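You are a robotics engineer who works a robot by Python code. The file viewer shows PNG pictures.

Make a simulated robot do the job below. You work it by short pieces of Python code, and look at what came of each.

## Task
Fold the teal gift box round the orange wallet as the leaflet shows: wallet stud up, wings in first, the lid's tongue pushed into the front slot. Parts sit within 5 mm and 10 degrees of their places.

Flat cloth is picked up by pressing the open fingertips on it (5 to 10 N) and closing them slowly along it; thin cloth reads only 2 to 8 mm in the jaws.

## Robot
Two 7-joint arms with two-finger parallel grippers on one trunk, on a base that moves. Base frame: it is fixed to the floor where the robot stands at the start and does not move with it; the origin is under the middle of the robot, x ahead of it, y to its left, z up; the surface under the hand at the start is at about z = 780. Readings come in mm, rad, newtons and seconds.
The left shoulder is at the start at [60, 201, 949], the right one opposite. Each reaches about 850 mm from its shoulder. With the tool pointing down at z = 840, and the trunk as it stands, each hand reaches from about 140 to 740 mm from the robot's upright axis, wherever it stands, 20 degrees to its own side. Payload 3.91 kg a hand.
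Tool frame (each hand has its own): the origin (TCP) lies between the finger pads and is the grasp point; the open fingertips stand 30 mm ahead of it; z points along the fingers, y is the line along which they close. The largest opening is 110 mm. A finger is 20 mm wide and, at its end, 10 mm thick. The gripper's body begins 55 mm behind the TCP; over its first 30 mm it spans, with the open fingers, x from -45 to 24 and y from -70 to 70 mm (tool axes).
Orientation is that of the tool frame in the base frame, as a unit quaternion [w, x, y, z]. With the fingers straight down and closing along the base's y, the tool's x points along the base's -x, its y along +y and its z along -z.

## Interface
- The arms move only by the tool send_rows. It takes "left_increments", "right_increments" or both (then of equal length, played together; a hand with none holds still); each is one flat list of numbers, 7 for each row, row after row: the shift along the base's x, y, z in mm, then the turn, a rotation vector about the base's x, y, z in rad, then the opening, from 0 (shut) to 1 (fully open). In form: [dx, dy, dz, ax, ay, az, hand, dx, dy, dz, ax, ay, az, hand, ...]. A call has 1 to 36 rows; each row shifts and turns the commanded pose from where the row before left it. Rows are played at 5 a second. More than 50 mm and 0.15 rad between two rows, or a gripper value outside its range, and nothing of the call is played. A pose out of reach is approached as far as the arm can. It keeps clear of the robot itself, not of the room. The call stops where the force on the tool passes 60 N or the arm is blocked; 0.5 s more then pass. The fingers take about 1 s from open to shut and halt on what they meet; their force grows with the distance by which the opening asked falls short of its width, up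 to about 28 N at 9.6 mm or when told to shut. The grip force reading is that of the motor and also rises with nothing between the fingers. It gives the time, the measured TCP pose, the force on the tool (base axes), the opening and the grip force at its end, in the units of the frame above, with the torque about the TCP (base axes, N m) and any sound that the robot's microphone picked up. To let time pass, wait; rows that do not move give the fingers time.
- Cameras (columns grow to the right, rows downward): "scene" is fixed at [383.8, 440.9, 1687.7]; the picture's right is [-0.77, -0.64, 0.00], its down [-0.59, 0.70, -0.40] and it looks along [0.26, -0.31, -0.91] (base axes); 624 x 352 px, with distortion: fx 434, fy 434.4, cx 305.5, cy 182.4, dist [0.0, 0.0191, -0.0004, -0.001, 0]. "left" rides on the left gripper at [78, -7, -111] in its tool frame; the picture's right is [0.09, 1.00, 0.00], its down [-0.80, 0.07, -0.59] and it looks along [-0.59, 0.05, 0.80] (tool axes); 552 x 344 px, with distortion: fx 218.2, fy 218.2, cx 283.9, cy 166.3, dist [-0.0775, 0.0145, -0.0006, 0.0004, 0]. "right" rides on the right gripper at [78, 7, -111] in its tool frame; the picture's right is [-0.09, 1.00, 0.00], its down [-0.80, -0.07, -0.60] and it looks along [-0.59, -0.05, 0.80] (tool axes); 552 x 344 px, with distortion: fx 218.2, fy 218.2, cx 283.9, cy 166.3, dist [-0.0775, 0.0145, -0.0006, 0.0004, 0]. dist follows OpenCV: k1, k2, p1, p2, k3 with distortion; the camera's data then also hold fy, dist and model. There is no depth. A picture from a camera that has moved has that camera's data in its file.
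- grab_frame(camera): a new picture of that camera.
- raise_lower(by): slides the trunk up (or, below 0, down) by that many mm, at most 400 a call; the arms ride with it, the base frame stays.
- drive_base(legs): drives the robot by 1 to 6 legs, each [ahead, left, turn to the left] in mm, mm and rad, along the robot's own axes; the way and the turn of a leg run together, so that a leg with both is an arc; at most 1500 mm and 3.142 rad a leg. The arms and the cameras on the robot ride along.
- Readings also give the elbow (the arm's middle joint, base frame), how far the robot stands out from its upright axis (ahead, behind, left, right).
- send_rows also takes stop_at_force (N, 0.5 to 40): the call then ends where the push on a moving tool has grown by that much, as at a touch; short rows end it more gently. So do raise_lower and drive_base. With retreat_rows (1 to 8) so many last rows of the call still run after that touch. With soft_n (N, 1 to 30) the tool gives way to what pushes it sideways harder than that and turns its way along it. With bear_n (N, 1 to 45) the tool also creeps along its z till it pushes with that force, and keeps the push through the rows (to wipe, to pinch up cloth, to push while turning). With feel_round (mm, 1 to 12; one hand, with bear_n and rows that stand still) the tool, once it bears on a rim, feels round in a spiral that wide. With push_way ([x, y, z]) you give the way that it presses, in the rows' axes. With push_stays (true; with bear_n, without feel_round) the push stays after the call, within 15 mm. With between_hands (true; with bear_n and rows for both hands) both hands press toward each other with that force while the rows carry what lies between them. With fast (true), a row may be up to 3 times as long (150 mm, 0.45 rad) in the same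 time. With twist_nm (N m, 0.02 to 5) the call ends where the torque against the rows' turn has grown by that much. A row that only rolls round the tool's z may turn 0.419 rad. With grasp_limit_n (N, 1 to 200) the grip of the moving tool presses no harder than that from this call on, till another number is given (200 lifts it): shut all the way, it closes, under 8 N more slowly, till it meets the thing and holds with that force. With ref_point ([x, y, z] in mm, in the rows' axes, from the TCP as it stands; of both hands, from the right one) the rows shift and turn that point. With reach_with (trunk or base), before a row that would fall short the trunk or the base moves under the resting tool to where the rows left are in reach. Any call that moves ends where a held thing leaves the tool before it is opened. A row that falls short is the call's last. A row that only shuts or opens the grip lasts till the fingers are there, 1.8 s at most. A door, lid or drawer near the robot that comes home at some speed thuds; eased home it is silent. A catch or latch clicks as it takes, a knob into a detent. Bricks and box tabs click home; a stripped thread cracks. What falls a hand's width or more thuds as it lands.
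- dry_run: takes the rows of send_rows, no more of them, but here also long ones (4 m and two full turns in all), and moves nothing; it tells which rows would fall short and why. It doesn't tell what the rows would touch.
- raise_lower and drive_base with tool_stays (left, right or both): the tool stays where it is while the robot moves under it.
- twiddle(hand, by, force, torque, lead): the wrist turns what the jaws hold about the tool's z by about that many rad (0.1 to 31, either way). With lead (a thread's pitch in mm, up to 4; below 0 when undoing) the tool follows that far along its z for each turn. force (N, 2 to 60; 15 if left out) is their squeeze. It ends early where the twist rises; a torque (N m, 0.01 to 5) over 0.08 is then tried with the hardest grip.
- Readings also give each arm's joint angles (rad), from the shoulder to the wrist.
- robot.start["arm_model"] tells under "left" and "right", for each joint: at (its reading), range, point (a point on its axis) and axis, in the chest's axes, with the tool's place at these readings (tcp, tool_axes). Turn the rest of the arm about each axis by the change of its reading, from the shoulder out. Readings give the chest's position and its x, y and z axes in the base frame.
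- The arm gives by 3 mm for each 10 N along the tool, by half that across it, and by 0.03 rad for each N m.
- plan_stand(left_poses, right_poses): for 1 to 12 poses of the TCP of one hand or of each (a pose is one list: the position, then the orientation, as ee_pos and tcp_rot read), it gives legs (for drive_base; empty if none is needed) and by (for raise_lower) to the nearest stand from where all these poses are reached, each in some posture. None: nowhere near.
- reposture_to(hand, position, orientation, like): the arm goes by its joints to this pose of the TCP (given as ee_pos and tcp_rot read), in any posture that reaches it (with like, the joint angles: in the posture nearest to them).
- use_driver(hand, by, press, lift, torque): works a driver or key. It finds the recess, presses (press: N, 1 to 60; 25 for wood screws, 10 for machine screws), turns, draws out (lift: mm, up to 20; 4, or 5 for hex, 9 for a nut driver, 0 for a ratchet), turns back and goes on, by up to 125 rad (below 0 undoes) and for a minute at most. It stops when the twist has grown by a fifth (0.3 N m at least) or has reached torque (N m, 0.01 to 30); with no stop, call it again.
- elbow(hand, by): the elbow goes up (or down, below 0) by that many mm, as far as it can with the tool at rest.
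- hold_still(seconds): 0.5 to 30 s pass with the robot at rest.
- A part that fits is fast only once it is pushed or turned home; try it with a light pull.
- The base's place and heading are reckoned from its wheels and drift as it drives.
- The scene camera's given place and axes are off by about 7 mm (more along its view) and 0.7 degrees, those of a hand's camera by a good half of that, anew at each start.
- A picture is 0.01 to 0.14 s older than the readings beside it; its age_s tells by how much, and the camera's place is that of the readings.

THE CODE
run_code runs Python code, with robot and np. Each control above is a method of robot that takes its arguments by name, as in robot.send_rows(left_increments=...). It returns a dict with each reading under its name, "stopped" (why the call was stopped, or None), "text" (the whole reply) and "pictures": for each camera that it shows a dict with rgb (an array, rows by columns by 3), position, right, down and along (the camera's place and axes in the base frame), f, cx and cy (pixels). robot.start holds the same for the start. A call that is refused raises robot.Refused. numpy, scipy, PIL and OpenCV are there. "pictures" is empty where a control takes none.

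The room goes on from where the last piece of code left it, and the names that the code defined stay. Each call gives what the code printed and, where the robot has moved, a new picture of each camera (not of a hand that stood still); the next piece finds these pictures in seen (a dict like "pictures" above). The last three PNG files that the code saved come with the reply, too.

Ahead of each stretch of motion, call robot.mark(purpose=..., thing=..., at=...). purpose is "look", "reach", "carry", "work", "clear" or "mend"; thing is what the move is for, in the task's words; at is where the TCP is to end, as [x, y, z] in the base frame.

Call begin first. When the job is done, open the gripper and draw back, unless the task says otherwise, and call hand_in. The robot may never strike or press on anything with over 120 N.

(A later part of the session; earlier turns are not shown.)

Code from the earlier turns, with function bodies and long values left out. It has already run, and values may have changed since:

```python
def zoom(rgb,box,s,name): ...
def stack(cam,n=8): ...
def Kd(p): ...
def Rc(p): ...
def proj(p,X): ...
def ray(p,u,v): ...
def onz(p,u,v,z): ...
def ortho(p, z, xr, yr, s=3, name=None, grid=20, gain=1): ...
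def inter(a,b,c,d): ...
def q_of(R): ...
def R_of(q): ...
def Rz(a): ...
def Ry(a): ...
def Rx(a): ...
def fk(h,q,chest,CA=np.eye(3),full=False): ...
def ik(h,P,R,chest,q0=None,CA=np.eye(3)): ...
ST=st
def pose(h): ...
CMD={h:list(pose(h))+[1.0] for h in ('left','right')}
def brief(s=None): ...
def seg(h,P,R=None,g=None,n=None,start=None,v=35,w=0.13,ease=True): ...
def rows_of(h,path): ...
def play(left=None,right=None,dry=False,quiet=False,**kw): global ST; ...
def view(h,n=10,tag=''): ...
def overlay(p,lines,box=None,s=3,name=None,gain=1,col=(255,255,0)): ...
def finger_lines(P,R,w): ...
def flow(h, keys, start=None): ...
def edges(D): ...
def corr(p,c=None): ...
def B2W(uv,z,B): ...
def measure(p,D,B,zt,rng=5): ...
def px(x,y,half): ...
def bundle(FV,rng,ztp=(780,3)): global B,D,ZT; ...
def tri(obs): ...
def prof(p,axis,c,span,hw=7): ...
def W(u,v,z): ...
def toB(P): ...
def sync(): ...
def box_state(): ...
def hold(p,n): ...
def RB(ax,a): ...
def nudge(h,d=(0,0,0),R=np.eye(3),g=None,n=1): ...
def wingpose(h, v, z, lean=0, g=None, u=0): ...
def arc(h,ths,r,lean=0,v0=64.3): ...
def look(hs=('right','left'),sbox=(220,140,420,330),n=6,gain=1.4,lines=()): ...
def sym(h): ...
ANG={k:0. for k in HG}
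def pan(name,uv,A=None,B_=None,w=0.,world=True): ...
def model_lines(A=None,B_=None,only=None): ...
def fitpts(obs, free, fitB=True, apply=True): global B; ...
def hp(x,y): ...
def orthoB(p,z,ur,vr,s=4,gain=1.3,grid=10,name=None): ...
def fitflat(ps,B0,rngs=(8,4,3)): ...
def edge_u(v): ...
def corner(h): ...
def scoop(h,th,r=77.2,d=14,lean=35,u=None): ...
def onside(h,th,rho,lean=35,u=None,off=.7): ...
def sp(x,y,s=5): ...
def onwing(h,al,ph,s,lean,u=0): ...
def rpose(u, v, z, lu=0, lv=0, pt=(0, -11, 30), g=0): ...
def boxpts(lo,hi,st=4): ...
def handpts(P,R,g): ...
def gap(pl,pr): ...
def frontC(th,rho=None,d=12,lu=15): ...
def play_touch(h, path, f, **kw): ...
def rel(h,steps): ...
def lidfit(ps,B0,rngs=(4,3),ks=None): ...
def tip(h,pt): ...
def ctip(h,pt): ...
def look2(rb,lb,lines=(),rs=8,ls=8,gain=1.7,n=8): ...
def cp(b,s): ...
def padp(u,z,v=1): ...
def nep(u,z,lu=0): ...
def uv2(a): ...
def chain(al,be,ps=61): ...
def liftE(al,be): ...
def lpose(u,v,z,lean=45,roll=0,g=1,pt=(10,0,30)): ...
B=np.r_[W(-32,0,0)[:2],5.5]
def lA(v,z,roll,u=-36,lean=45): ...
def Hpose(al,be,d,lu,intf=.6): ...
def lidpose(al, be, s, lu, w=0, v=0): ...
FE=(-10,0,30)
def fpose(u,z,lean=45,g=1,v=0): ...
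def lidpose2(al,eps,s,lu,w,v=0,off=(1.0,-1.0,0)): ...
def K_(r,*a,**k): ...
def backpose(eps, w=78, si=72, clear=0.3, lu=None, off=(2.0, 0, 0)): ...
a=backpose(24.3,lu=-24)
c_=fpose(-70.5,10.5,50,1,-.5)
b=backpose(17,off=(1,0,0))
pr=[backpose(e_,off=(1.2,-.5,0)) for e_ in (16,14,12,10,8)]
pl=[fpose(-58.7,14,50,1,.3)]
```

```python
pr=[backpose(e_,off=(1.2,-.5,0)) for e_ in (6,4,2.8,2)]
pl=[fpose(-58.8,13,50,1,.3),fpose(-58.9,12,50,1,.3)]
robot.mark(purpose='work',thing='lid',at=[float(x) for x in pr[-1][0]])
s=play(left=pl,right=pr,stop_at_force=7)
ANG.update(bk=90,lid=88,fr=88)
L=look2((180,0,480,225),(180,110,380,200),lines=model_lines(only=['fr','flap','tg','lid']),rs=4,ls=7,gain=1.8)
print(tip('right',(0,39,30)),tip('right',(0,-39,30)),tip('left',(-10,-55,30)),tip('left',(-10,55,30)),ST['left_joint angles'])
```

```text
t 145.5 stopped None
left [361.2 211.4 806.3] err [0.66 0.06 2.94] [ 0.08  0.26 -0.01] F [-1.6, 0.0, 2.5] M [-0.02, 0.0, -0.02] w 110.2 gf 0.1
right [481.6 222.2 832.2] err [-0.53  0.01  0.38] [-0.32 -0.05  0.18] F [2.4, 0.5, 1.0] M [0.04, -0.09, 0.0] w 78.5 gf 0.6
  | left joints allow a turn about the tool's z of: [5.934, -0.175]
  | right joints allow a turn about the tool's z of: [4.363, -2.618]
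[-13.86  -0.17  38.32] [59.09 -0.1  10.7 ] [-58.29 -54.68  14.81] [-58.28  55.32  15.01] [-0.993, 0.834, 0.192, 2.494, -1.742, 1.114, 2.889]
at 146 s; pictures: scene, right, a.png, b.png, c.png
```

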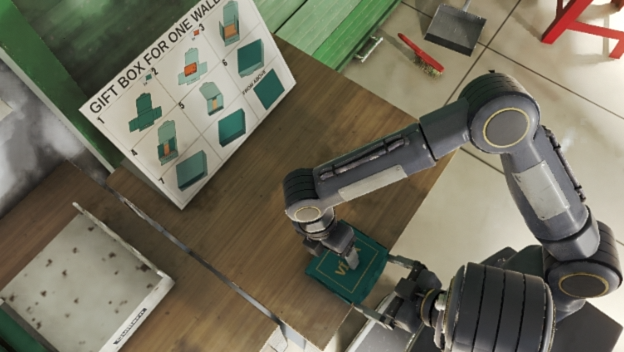

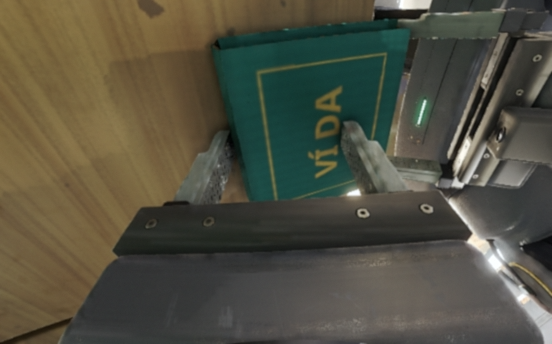

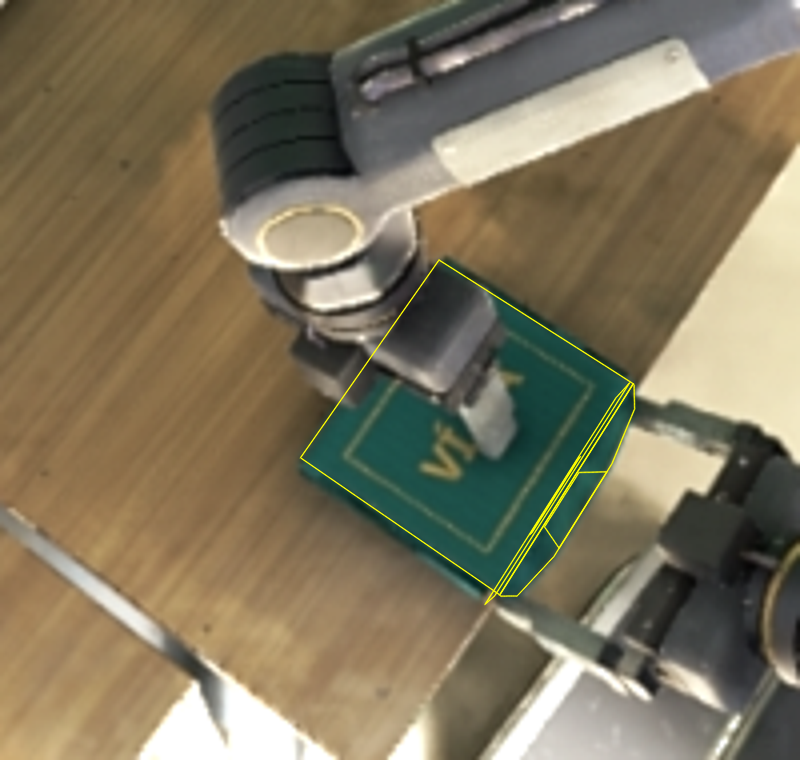

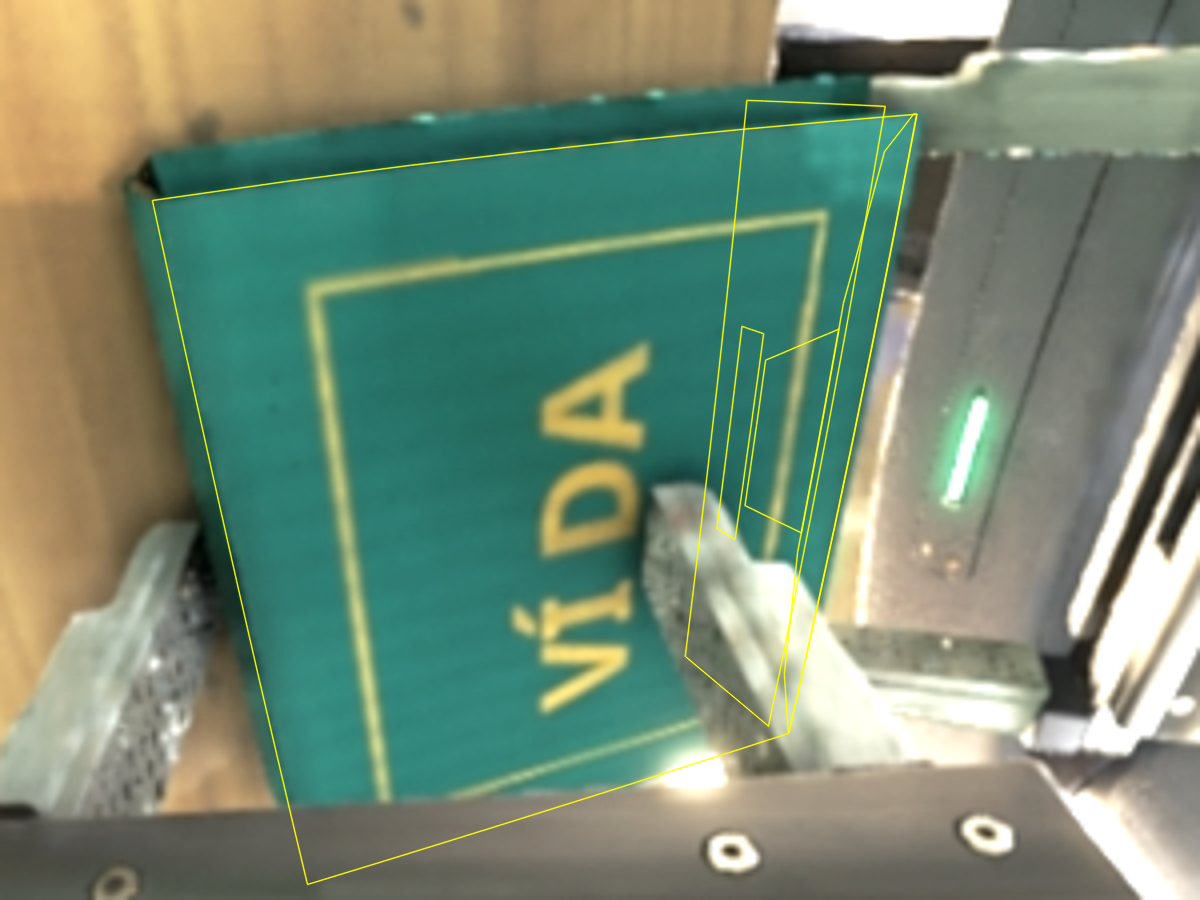

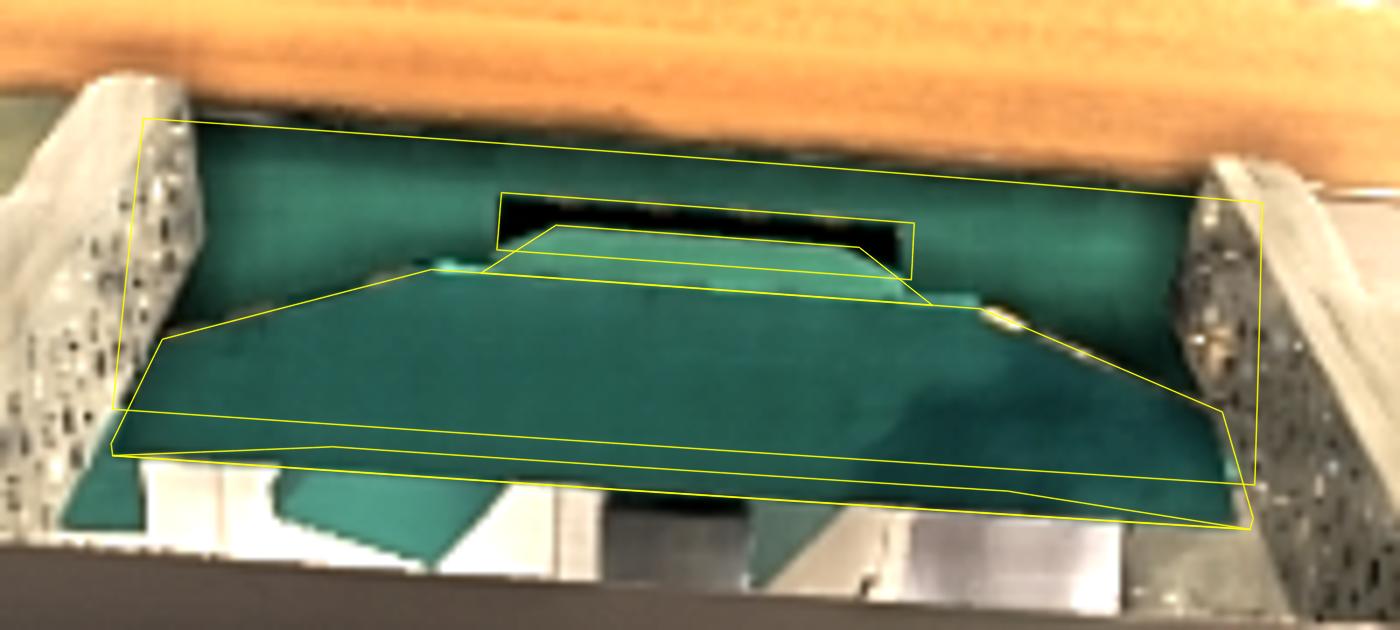

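```python
g1=52/110
pl=[fpose(u,z,50,g,.5) for u,z,g in [(-66,12.5,1),(-76,14,1),(-81,17,.85),(-81,19.5,.65),(-80,20.5,g1),(-78.5,20.5,g1),(-76,20.5,g1)]]
play(left=pl,dry=True)
robot.mark(purpose='reach',thing="lid's tongue",at=[float(x) for x in pl[-1][0]])
s=play(left=pl)
ANG.update(fr=82)
L=look2((180,0,480,225),(200,110,360,200),lines=model_lines(only=['fr','flap','tg','lid']),rs=4,ls=9,gain=1.8)
print(tip('right',(0,39,30)),tip('right',(0,-39,30)),tip('left',(-10,-26,30)),tip('left',(-10,26,30)),ST['left_joint angles'])
```

```text
every row is in reach
t 147.3 stopped None
left [343.3 209.4 811.9] err [-0.19 -0.58  0.04] [ 0.02  0.41 -0.16] F [0.8, 0.6, 0.2] M [0.01, -0.01, -0.01] w 51.9 gf 0.0
right [481.1 222.2 832. ] err [-1.03  0.01  0.18] [-0.47 -0.07  0.28] F [1.2, -0.5, 1.7] M [-0.01, -0.01, 0.02] w 78.5 gf 0.3
  | left joints allow a turn about the tool's z of: [5.76, 0.0]
[-14.35  -0.25  38.12] [58.6  -0.11 10.5 ] [-76.4  -26.13  20.41] [-76.25  25.87  20.46] [-1.037, 0.812, 0.243, 2.51, -1.653, 1.129, 2.885]
at 147 s; pictures: scene, left, a.png, b.png, c.png
```

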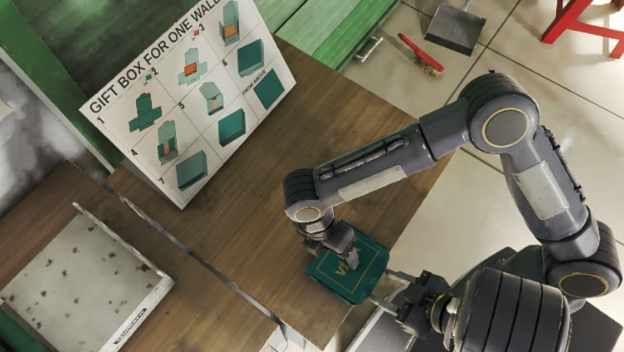

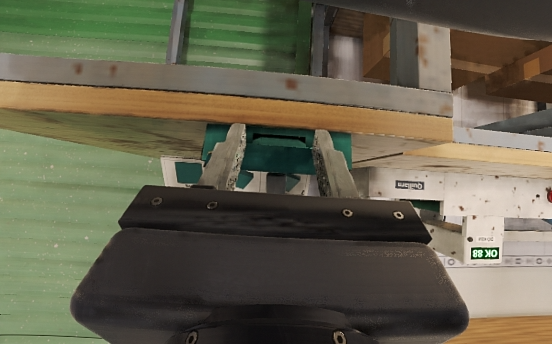

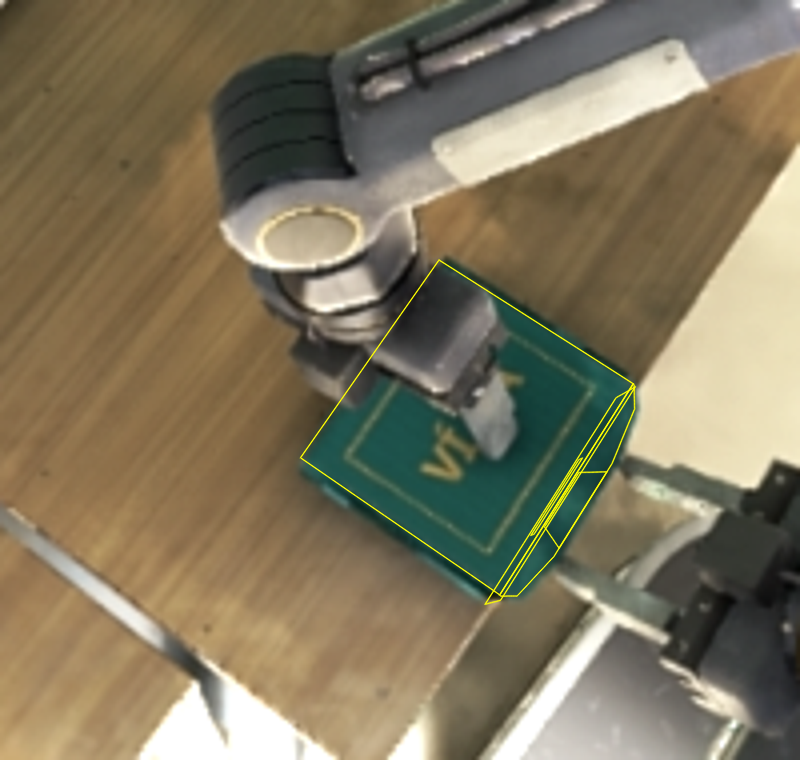

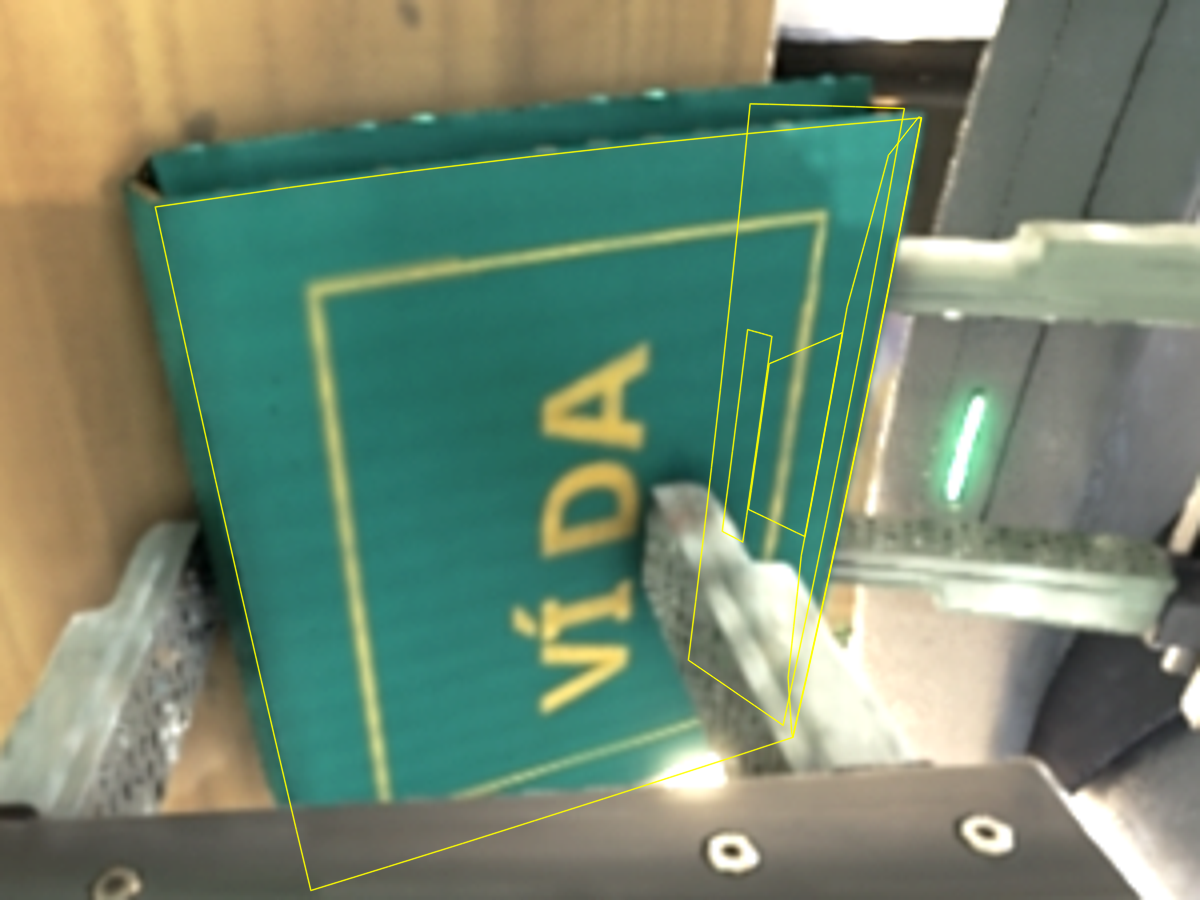

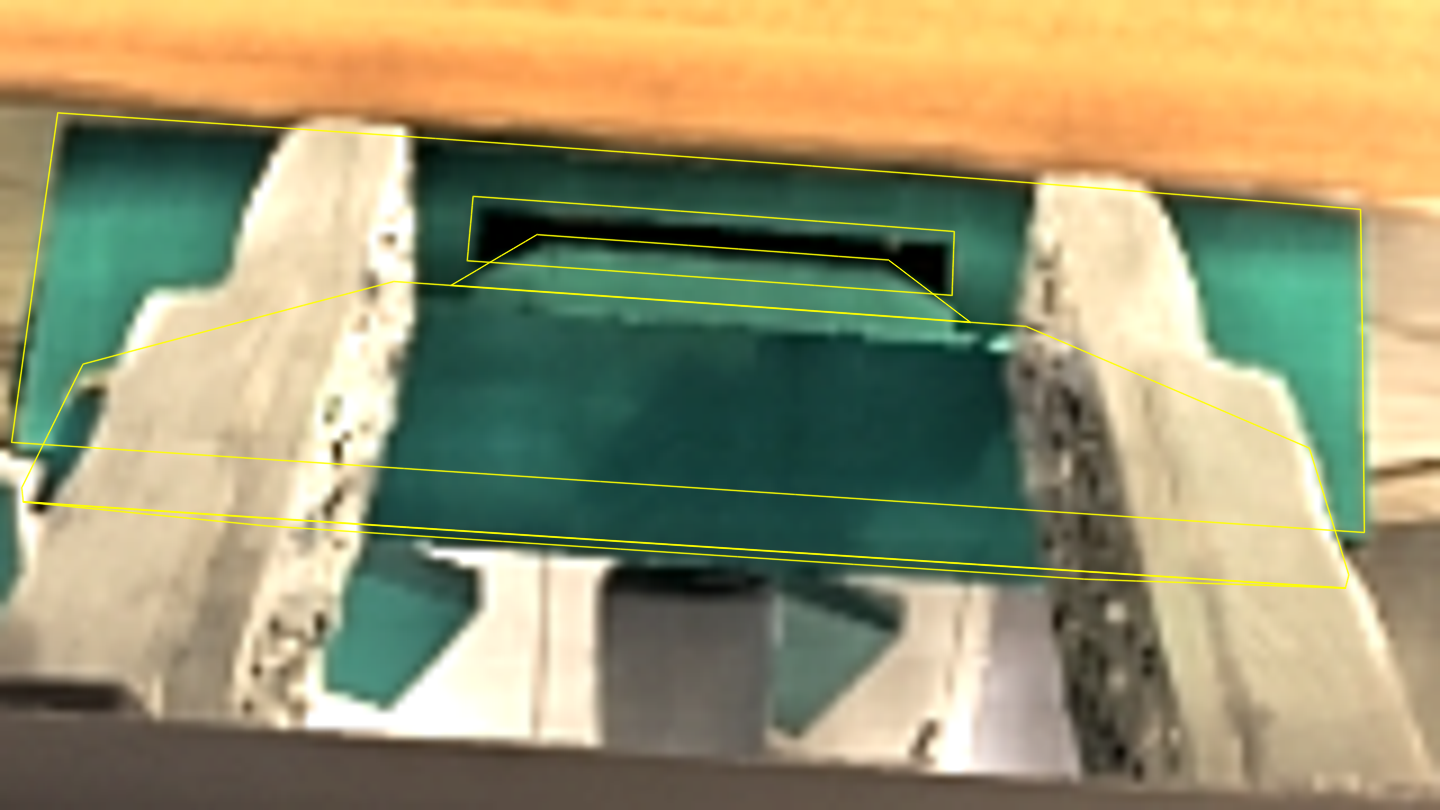

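```python
pl=[fpose(u,z,50,g1,.8) for u,z in [(-74,23.3),(-71.5,22.8),(-69.3,21.4),(-67,20.2)]]
pr=[CMD['right']]*2+[backpose(e_,off=(1.2,-.5,0)) for e_ in (1.8,1.6)]
robot.mark(purpose='work',thing="lid's tongue",at=[float(x) for x in fpose(-59,15.5,50,g1)[0]])
s=play(left=pl,right=pr,stop_at_force=7)
ANG.update(fr=85,flap=73,lid=88.4)
L=look2((180,0,480,225),(200,110,360,200),lines=model_lines(only=['fr','flap','tg','lid']),rs=4,ls=9,gain=1.8)
print(tip('right',(0,39,30)),tip('right',(0,-39,30)),tip('left',(-10,-26,30)),tip('left',(-10,26,30)))
print([l for l in s['text'].split('\n') if 'sound' in l or 'click' in l or 'heard' in l])
```

```text
t 148.4 stopped None
left [352.1 210.9 813.9] err [-0.32 -0.2   2.34] [ 0.12  0.52 -0.11] F [-2.2, 0.3, -0.1] M [-0.02, 0.04, 0.02] w 52.0 gf 0.2
right [481.1 222.2 831.9] err [-1.    0.01  0.55] [-0.48  0.13  0.28] F [0.8, -0.2, 0.8] M [0.03, -0.04, -0.01] w 78.5 gf 0.8
  | left joints allow a turn about the tool's z of: [5.76, -0.175]
  | right joints allow a turn about the tool's z of: [4.363, -2.618]
[-14.39  -0.24  38.15] [58.48 -0.11 10.33] [-67.5  -25.39  22.31] [-67.39  26.61  22.46]
[]
at 148 s; pictures: scene, left, a.png, b.png, c.png
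```

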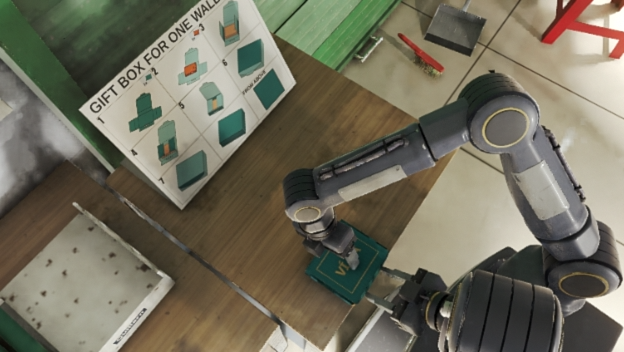

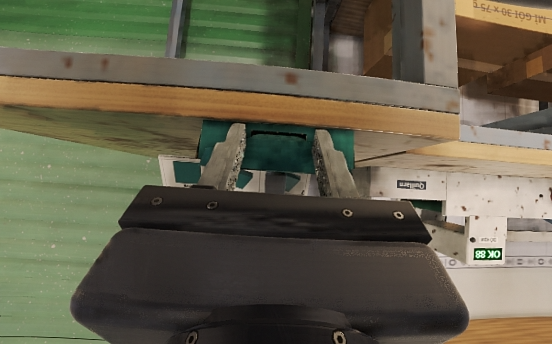

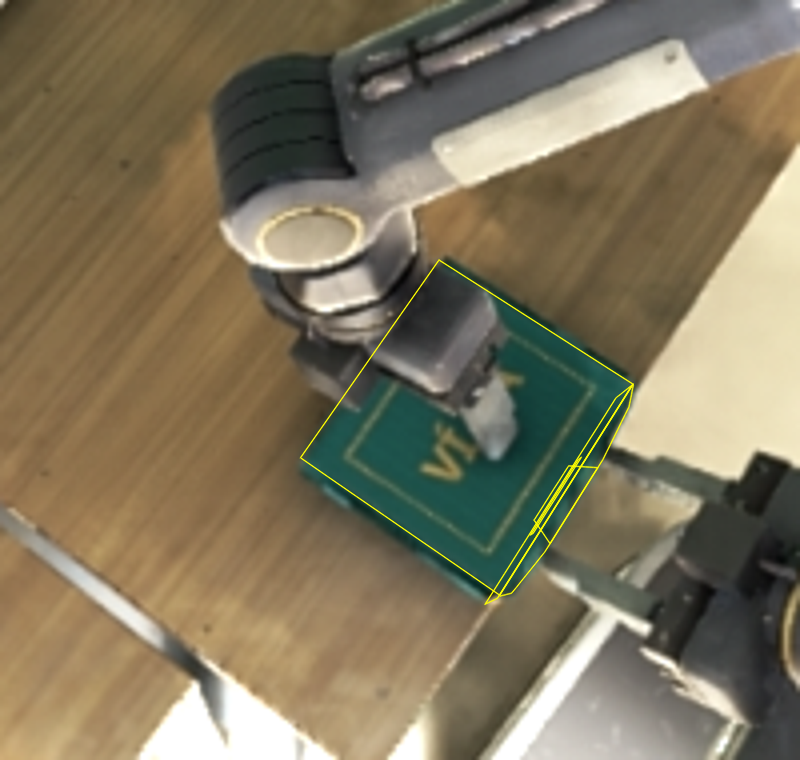

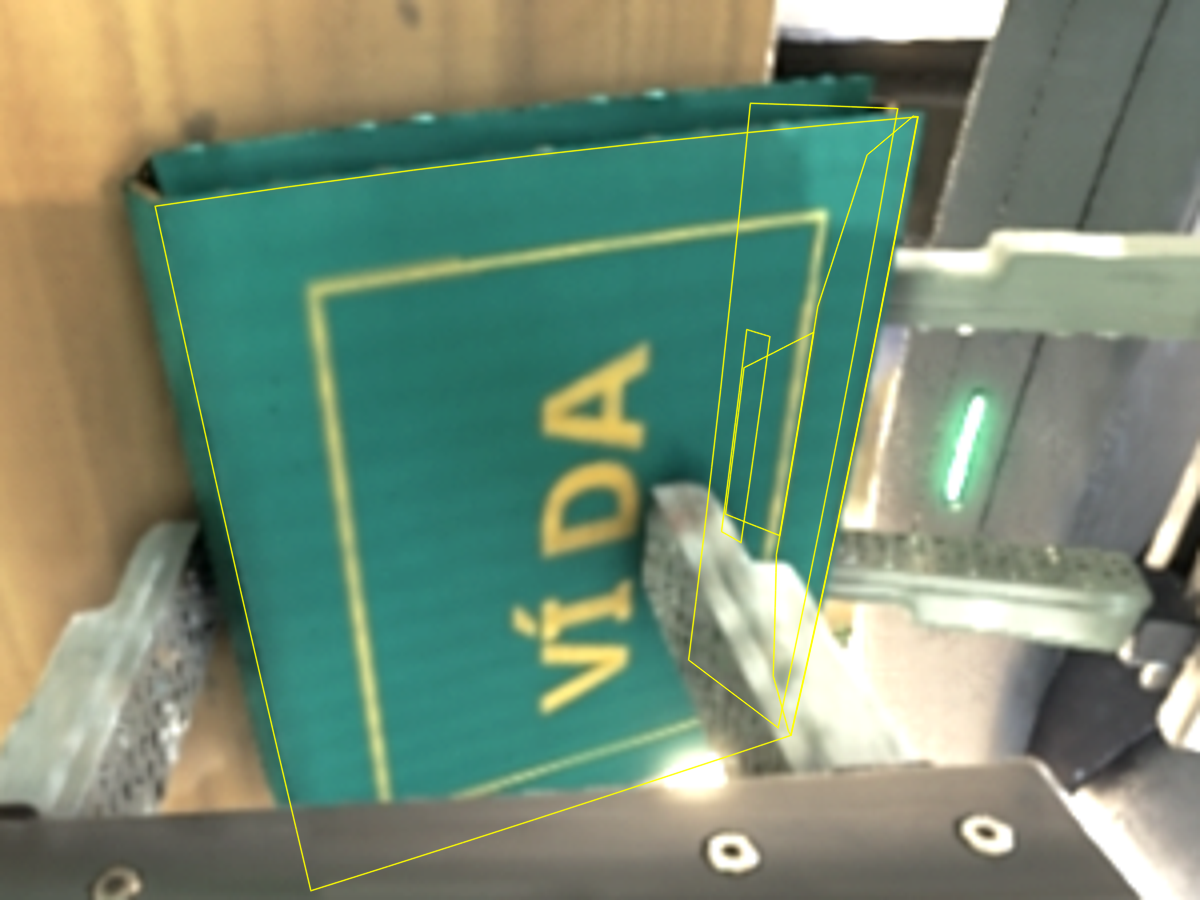

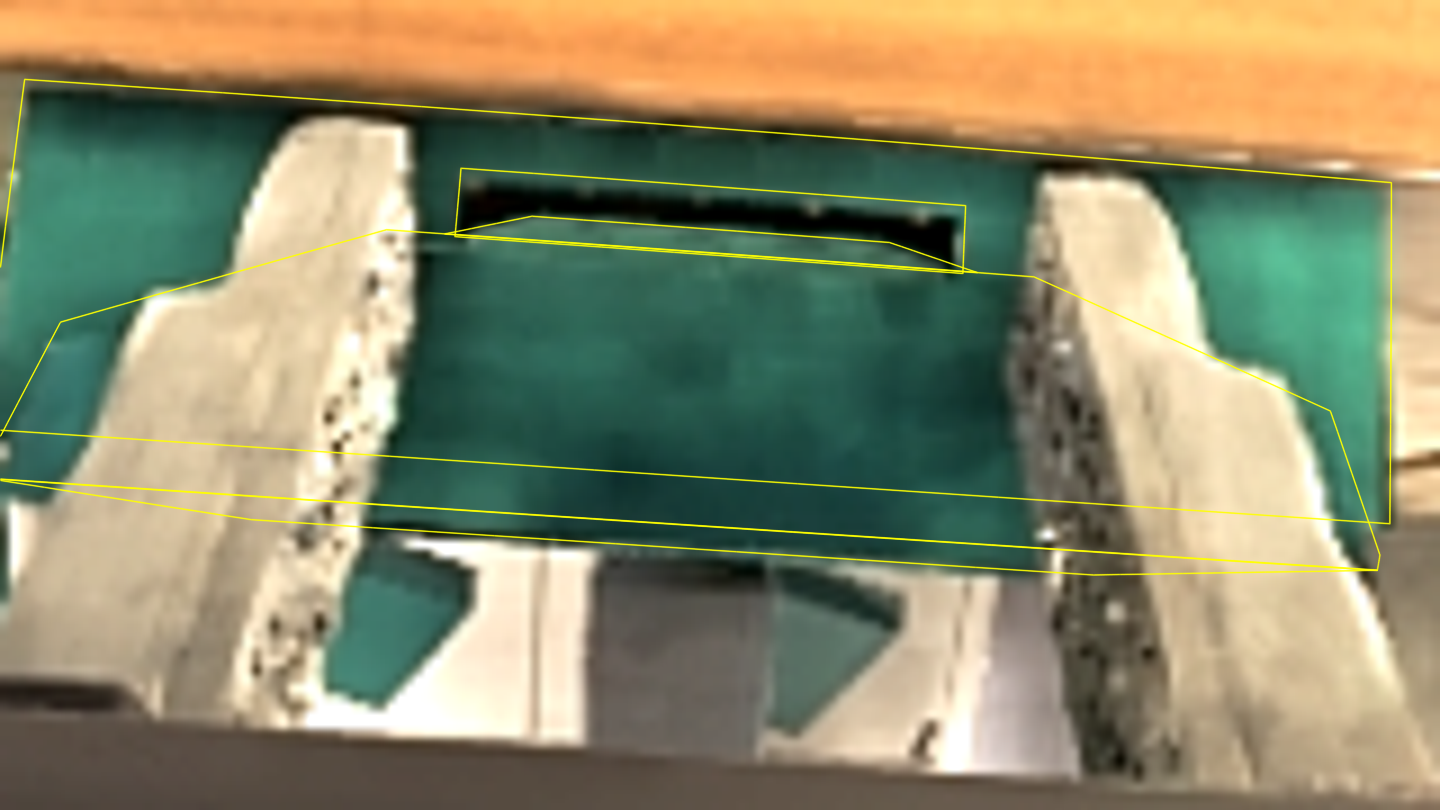

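```python
pl=[fpose(u,z,50,g1,.8) for u,z in [(-65.5,18),(-63.5,16),(-61.5,14.8),(-60,14.3),(-58.8,14.2)]]
pr=[backpose(e_,off=(1.2,-.5,0)) for e_ in (.8,.1,-.3)]
s=play(left=pl,right=pr,stop_at_force=9)
print(s['text'][:500])
ANG.update(fr=90,flap=90,lid=90)
L=look2((180,0,480,225),(200,110,360,200),lines=model_lines(only=['fr','flap','tg','lid']),rs=4,ls=9,gain=1.8)
print(tip('right',(0,39,30)),tip('right',(0,-39,30)),tip('left',(-10,-26,30)),tip('left',(-10,26,30)))
print([l for l in s['text'].split('\n') if 'sound' in l or 'click' in l or 'heard' in l])
```

```text
t 149.7 stopped None
left [357.9 211.2 808.2] err [-2.69 -0.65  2.64] [ 0.22  0.52 -0.06] F [-7.6, 0.8, 2.5] M [0.02, -0.01, 0.08] w 52.0 gf 0.3
right [481.  223.  831.2] err [-1.03  0.82  2.15] [-0.07 -0.15  0.21] F [2.6, -0.5, 2.9] M [-0.03, 0.06, 0.05] w 78.4 gf 0.5
  | left joints allow a turn about the tool's z of: [5.934, -0.175]
  | right joints allow a turn about the tool's z of: [4.363, -2.618]
  | heard: click
t: 149.7
left_ee_pos: [357.9, 211.2, 808.2]
left_tcp_rot: [0.418, -0.04, 0.907, 0.021]
left_contact_force: [-7.6, 0.8, 2.5]
left_moment: [0.02, -0.01, 0.08]
left_grip_width: 52.0
left_grasp_force: 0.3
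left_joint angles: [-0.991, 0.822, 0.204, 2.496, -1.724, 1.112, 2.875]
left_elbow: [267.7, 278.3, 1234.8]
right_ee_pos: [481.0, 223.0, 831.2]
right_tcp_rot: [0.132, 0.728, -0.662, -0.119]
right_contact_force: [2.6, -0.5, 2.9]
right_moment: [-0.03, 0.06, 0.05]
right_grip_width: 78.4
right_grasp_forc
[-14.31   0.71  37.1 ] [58.76  0.95  9.82] [-61.67 -25.58  16.56] [-61.61  26.42  16.81]
['heard: click']
at 150 s; pictures: scene, left, a.png, b.png, c.png
```

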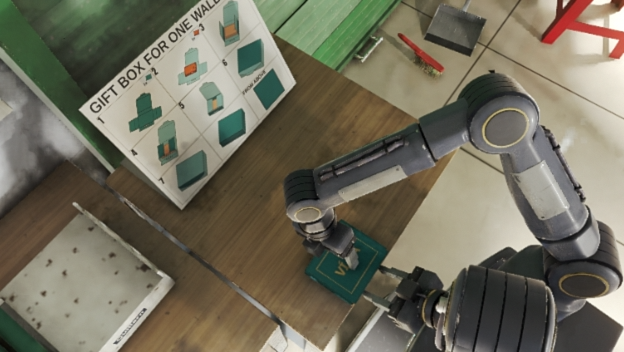

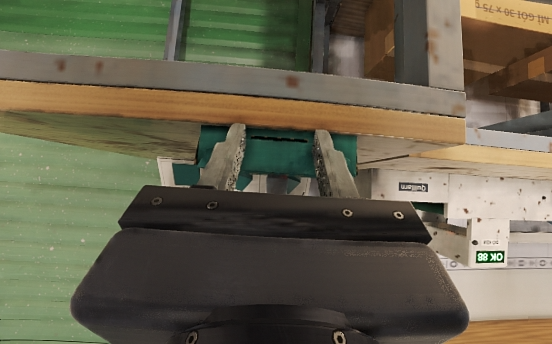

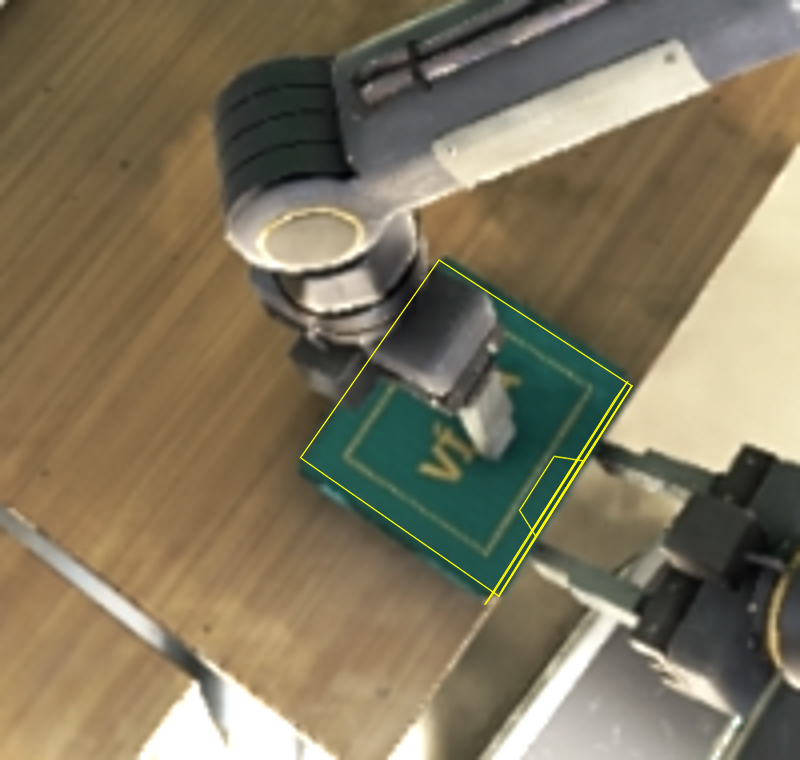

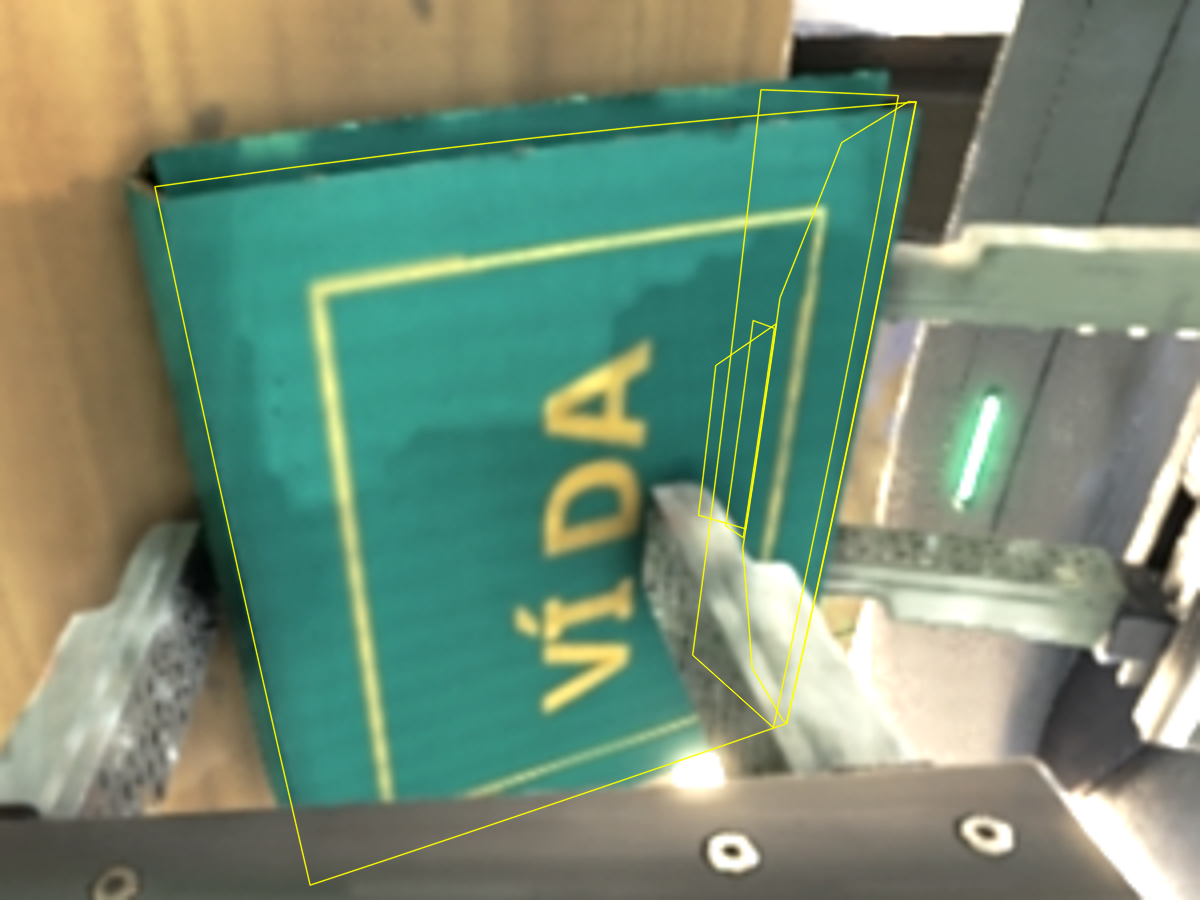

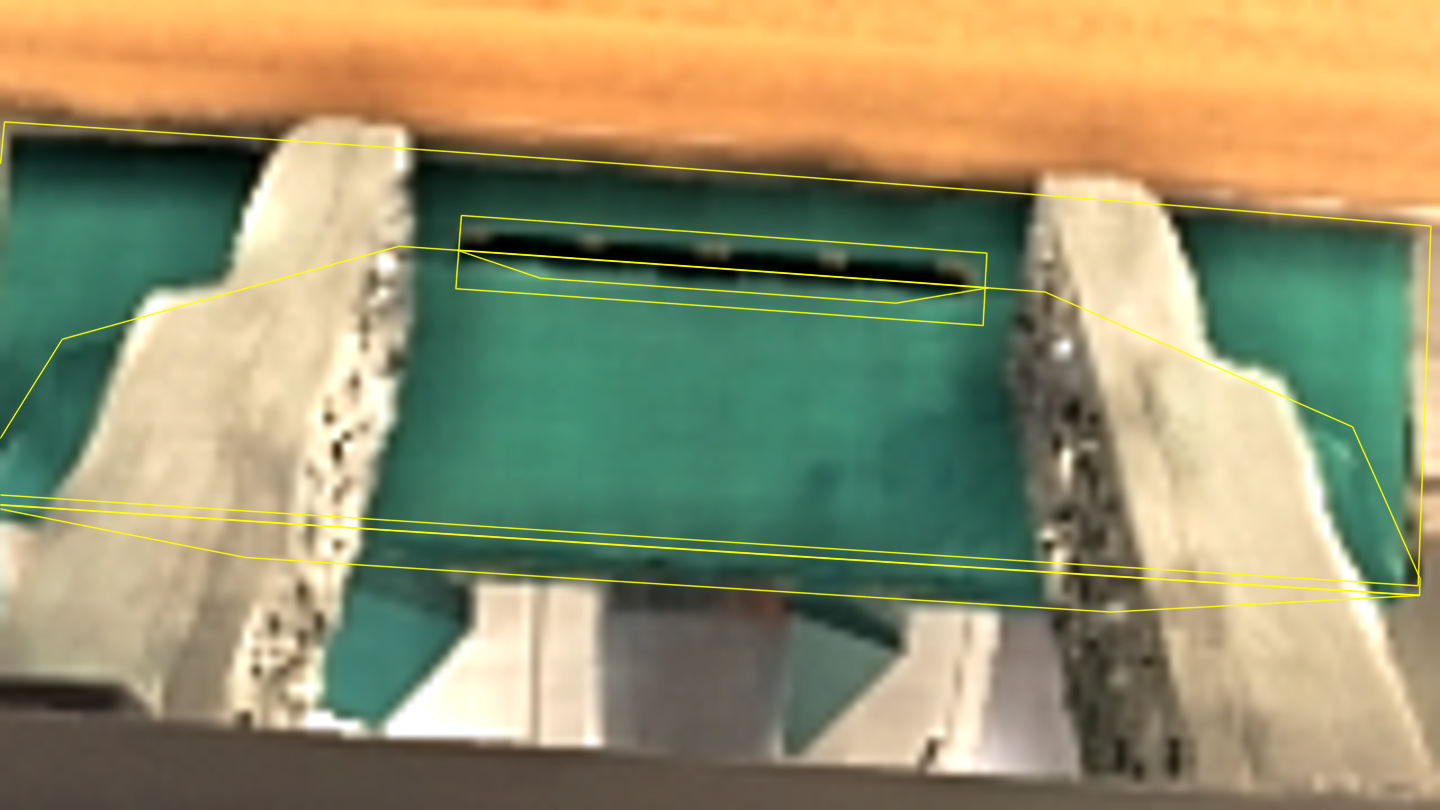

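```python
P0,R0,gR=CMD['right']; d=lambda *a: Rz(B[2])@np.array(a,float)
SE=(-10,0,30)
fin=rpose(38,-79,26,0,12,SE,gR); mid=rpose(33,-80,31,-12,6,SE,gR)
pr=flow('right',[(1,P0+d(1.5,0,6),R0,gR),(2,P0+d(3,-14,9),R0,gR),(4,P0+d(5,-68,10),R0,gR),(6,*mid),(9,*fin)])
pl=[fpose(-62.5,15.5,50,g1,.8),fpose(-63.5,19.5,50,g1,.8),fpose(-63,20,50,g1,.8),fpose(-62,20,50,g1,.8)]+[fpose(u,20,50,g1,.5) for u in (-59.5,-54.5,-47.5,-40,-32.5,-26.5,-23.5)]
for p in pr: print(toB(p[0]+p[1]@np.array((-10,39,30.))).round(1),toB(p[0]+p[1]@np.array((-10,-39,30.))).round(1))
print(gap(pl,pr)); play(left=pl,right=pr,dry=True)
robot.mark(purpose='work',thing='teal gift box',at=[float(x) for x in pl[-1][0]])
s=play(left=pl,right=pr)
B=np.r_[W(38,0,0)[:2],B[2]]
ANG.update(wr=80,gr=100,wl=86,gl=94)
L=look2((130,40,450,230),(180,100,380,200),lines=model_lines(),rs=4,ls=7,gain=1.8)
print(tip('right',SE),tip('left',FE))
```

```text
[-11.9  10.   41.1] [61.1 10.  13.6]
[-10.4  -4.   44.1] [62.6 -4.  16.6]
[ -9.2 -31.2  44.7] [ 63.8 -31.2  17.3]
[ -8.4 -58.   45.1] [ 64.6 -58.   17.6]
[ -6.7 -73.4  42.4] [ 68.1 -72.4  20.5]
[ -5.1 -80.8  39.7] [ 71.1 -79.2  23.5]
[ -3.7 -80.8  36.3] [ 73.6 -79.5  25.5]
[ -2.2 -80.2  31.8] [ 75.6 -79.4  26.4]
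[ -1.  -79.   26.6] [ 77.  -79.   26.6]
[52. 51. 52. 56. 62. 63. 58. 53. 48. 45. 45.]
every row is in reach
t 152.2 stopped None
left [396.5 213.9 813.4] err [ 0.73 -0.87  2.04] [ 0.12  0.42 -0.11] F [-0.3, -0.1, 0.4] M [-0.03, 0.03, 0.0] w 51.9 gf 0.0
right [493.2 128.2 833.8] err [-1.82  0.25  0.3 ] [-0.06  0.14  0.4 ] F [-0.1, 0.3, 0.0] M [-0.01, 0.01, -0.03] w 78.6 gf 0.0
  | left joints allow a turn about the tool's z of: [5.934, -0.175]
  | right joints allow a turn about the tool's z of: [5.061, -2.618]
[ -1.97 -78.61  26.89] [-60.94  -0.46  21.94]
at 152 s; pictures: scene, right, left, a.png, b.png, c.png
```

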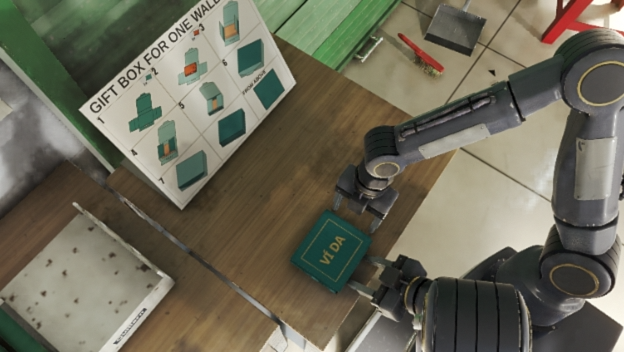

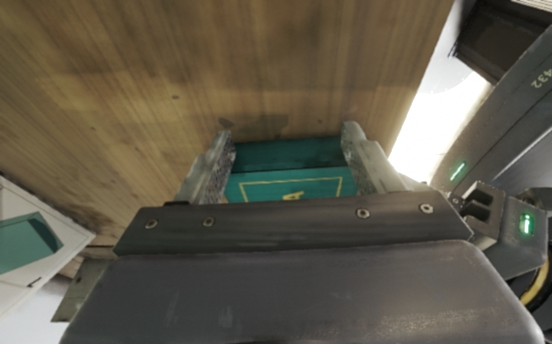

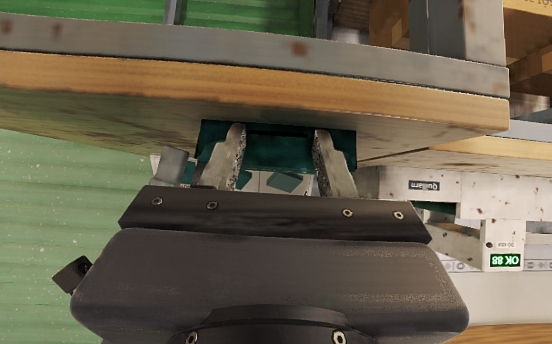

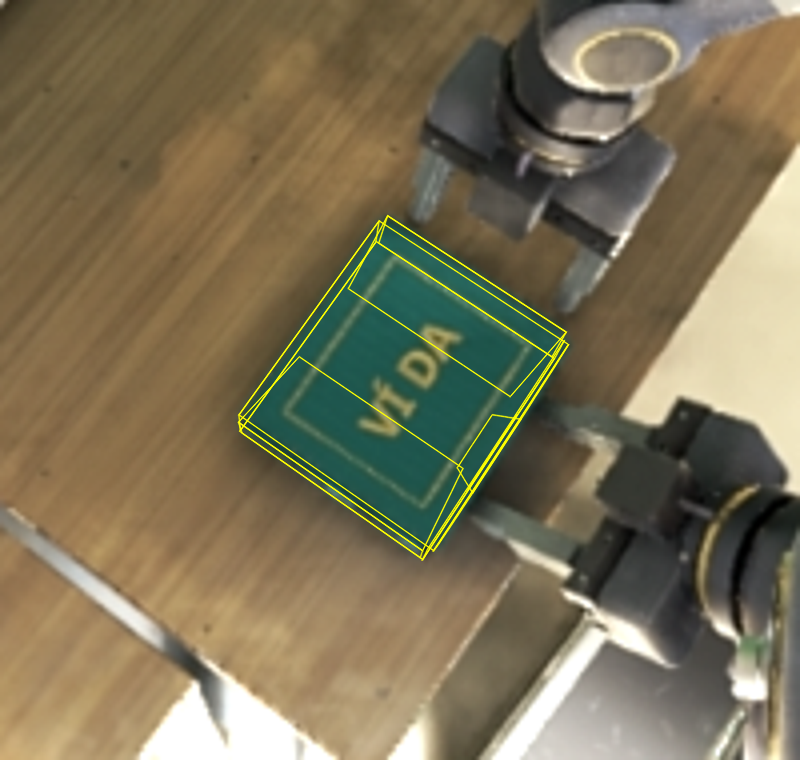

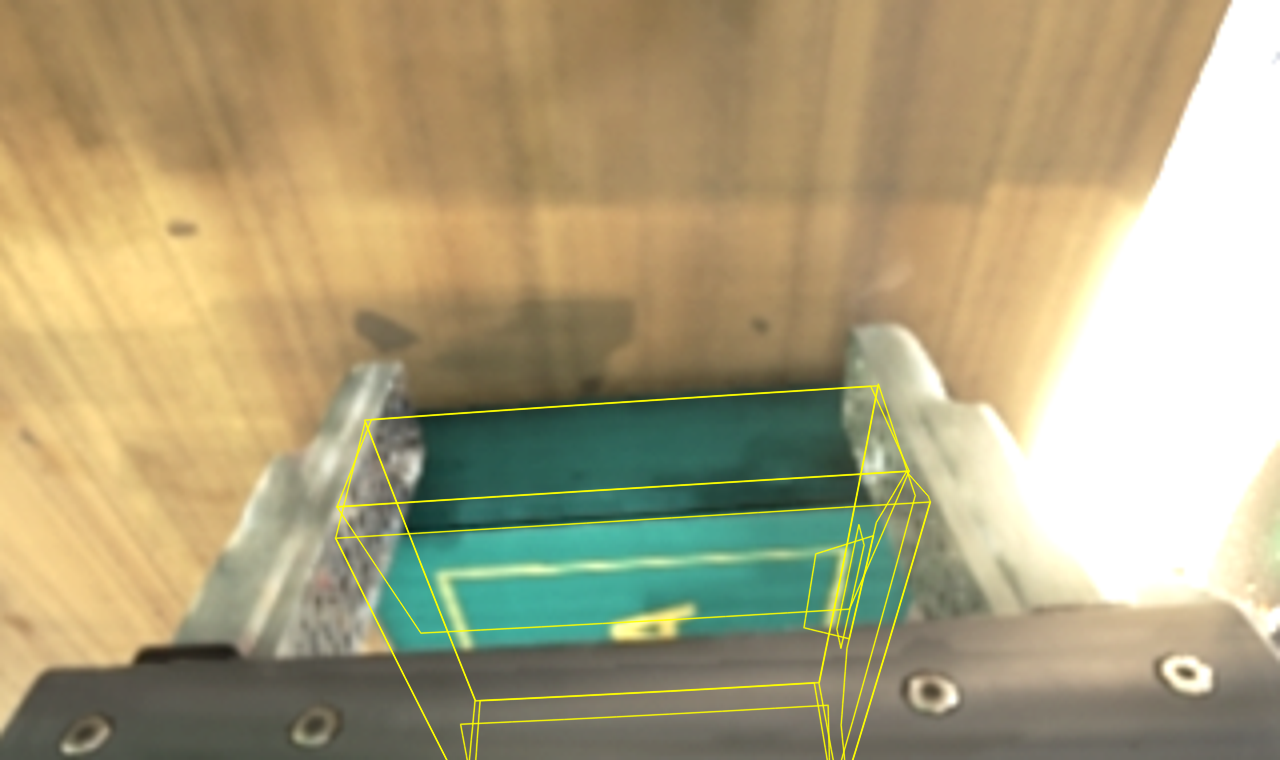

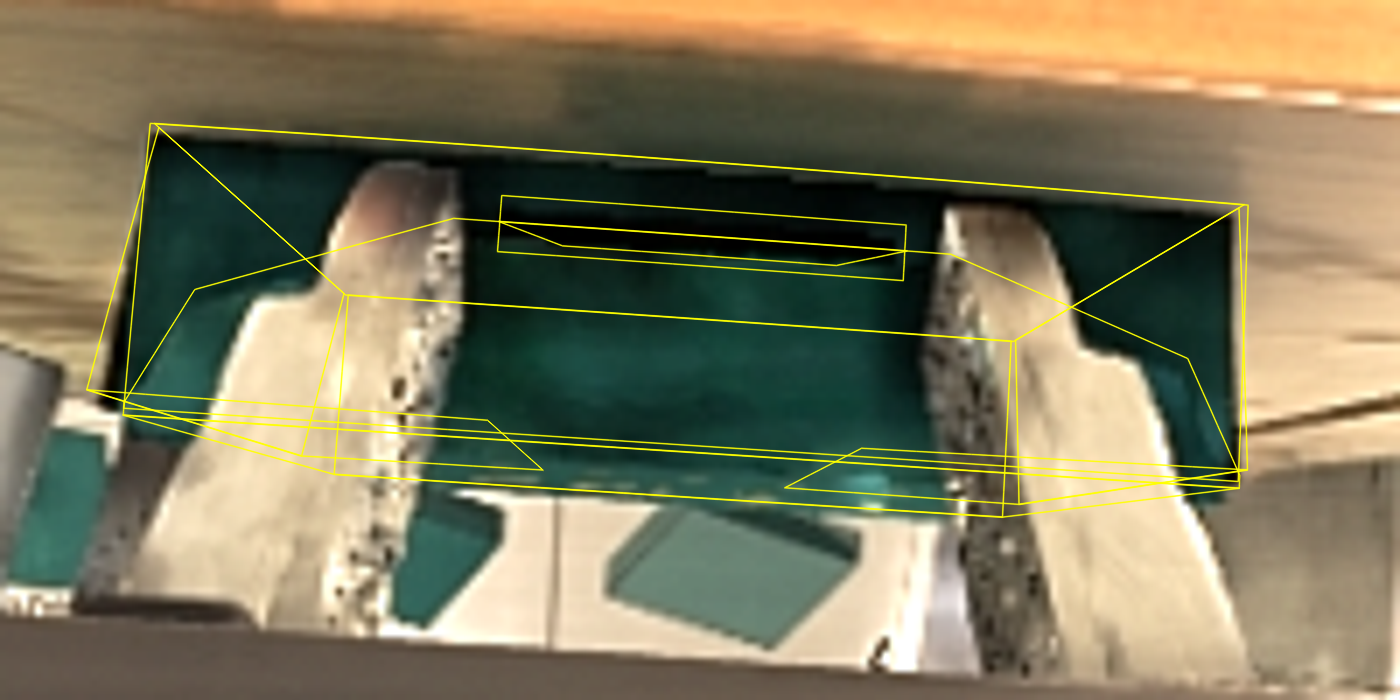

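```python
pL=view('left',24); pR=view('right',16)
overlay(corr(pL),[],(180,108,230,175),14,'a.png',2.5)
overlay(corr(pL),[],(325,118,375,185),14,'b.png',2.5)
overlay(corr(pR),[],(225,125,355,200),9,'c.png',2.5)
for w_ in (80,85,90):
    print(w_,[((proj(corr(pL),pan('wr',(-55.9,-v_),{**ANG,'wr':w_},w=-.65)[0])-[180,108])*14).round() for v_ in (64.3,96)],[((proj(corr(pL),pan('wl',(-55.9,v_),{**ANG,'wl':w_},w=-.65)[0])-[325,118])*14).round() for v_ in (64.3,96)])
print([((proj(corr(pL),pan('fr',(u_,-64.8))[0])-[180,108])*14).round() for u_ in (-57.5,-90.7)],[((proj(corr(pL),pan('fr',(u_,64.8))[0])-[325,118])*14).round() for u_ in (-57.5,-90.7)])
```

```text
80 [array([300., 134.]), array([156., 658.])] [array([451., 156.]), array([522., 677.])]
85 [array([300., 135.]), array([202., 668.])] [array([451., 157.]), array([477., 681.])]
90 [array([300., 136.]), array([250., 674.])] [array([451., 158.]), array([433., 681.])]
[array([294., 128.]), array([241., 698.])] [array([459., 151.]), array([440., 704.])]
at 152 s; pictures: a.png, b.png, c.png
```

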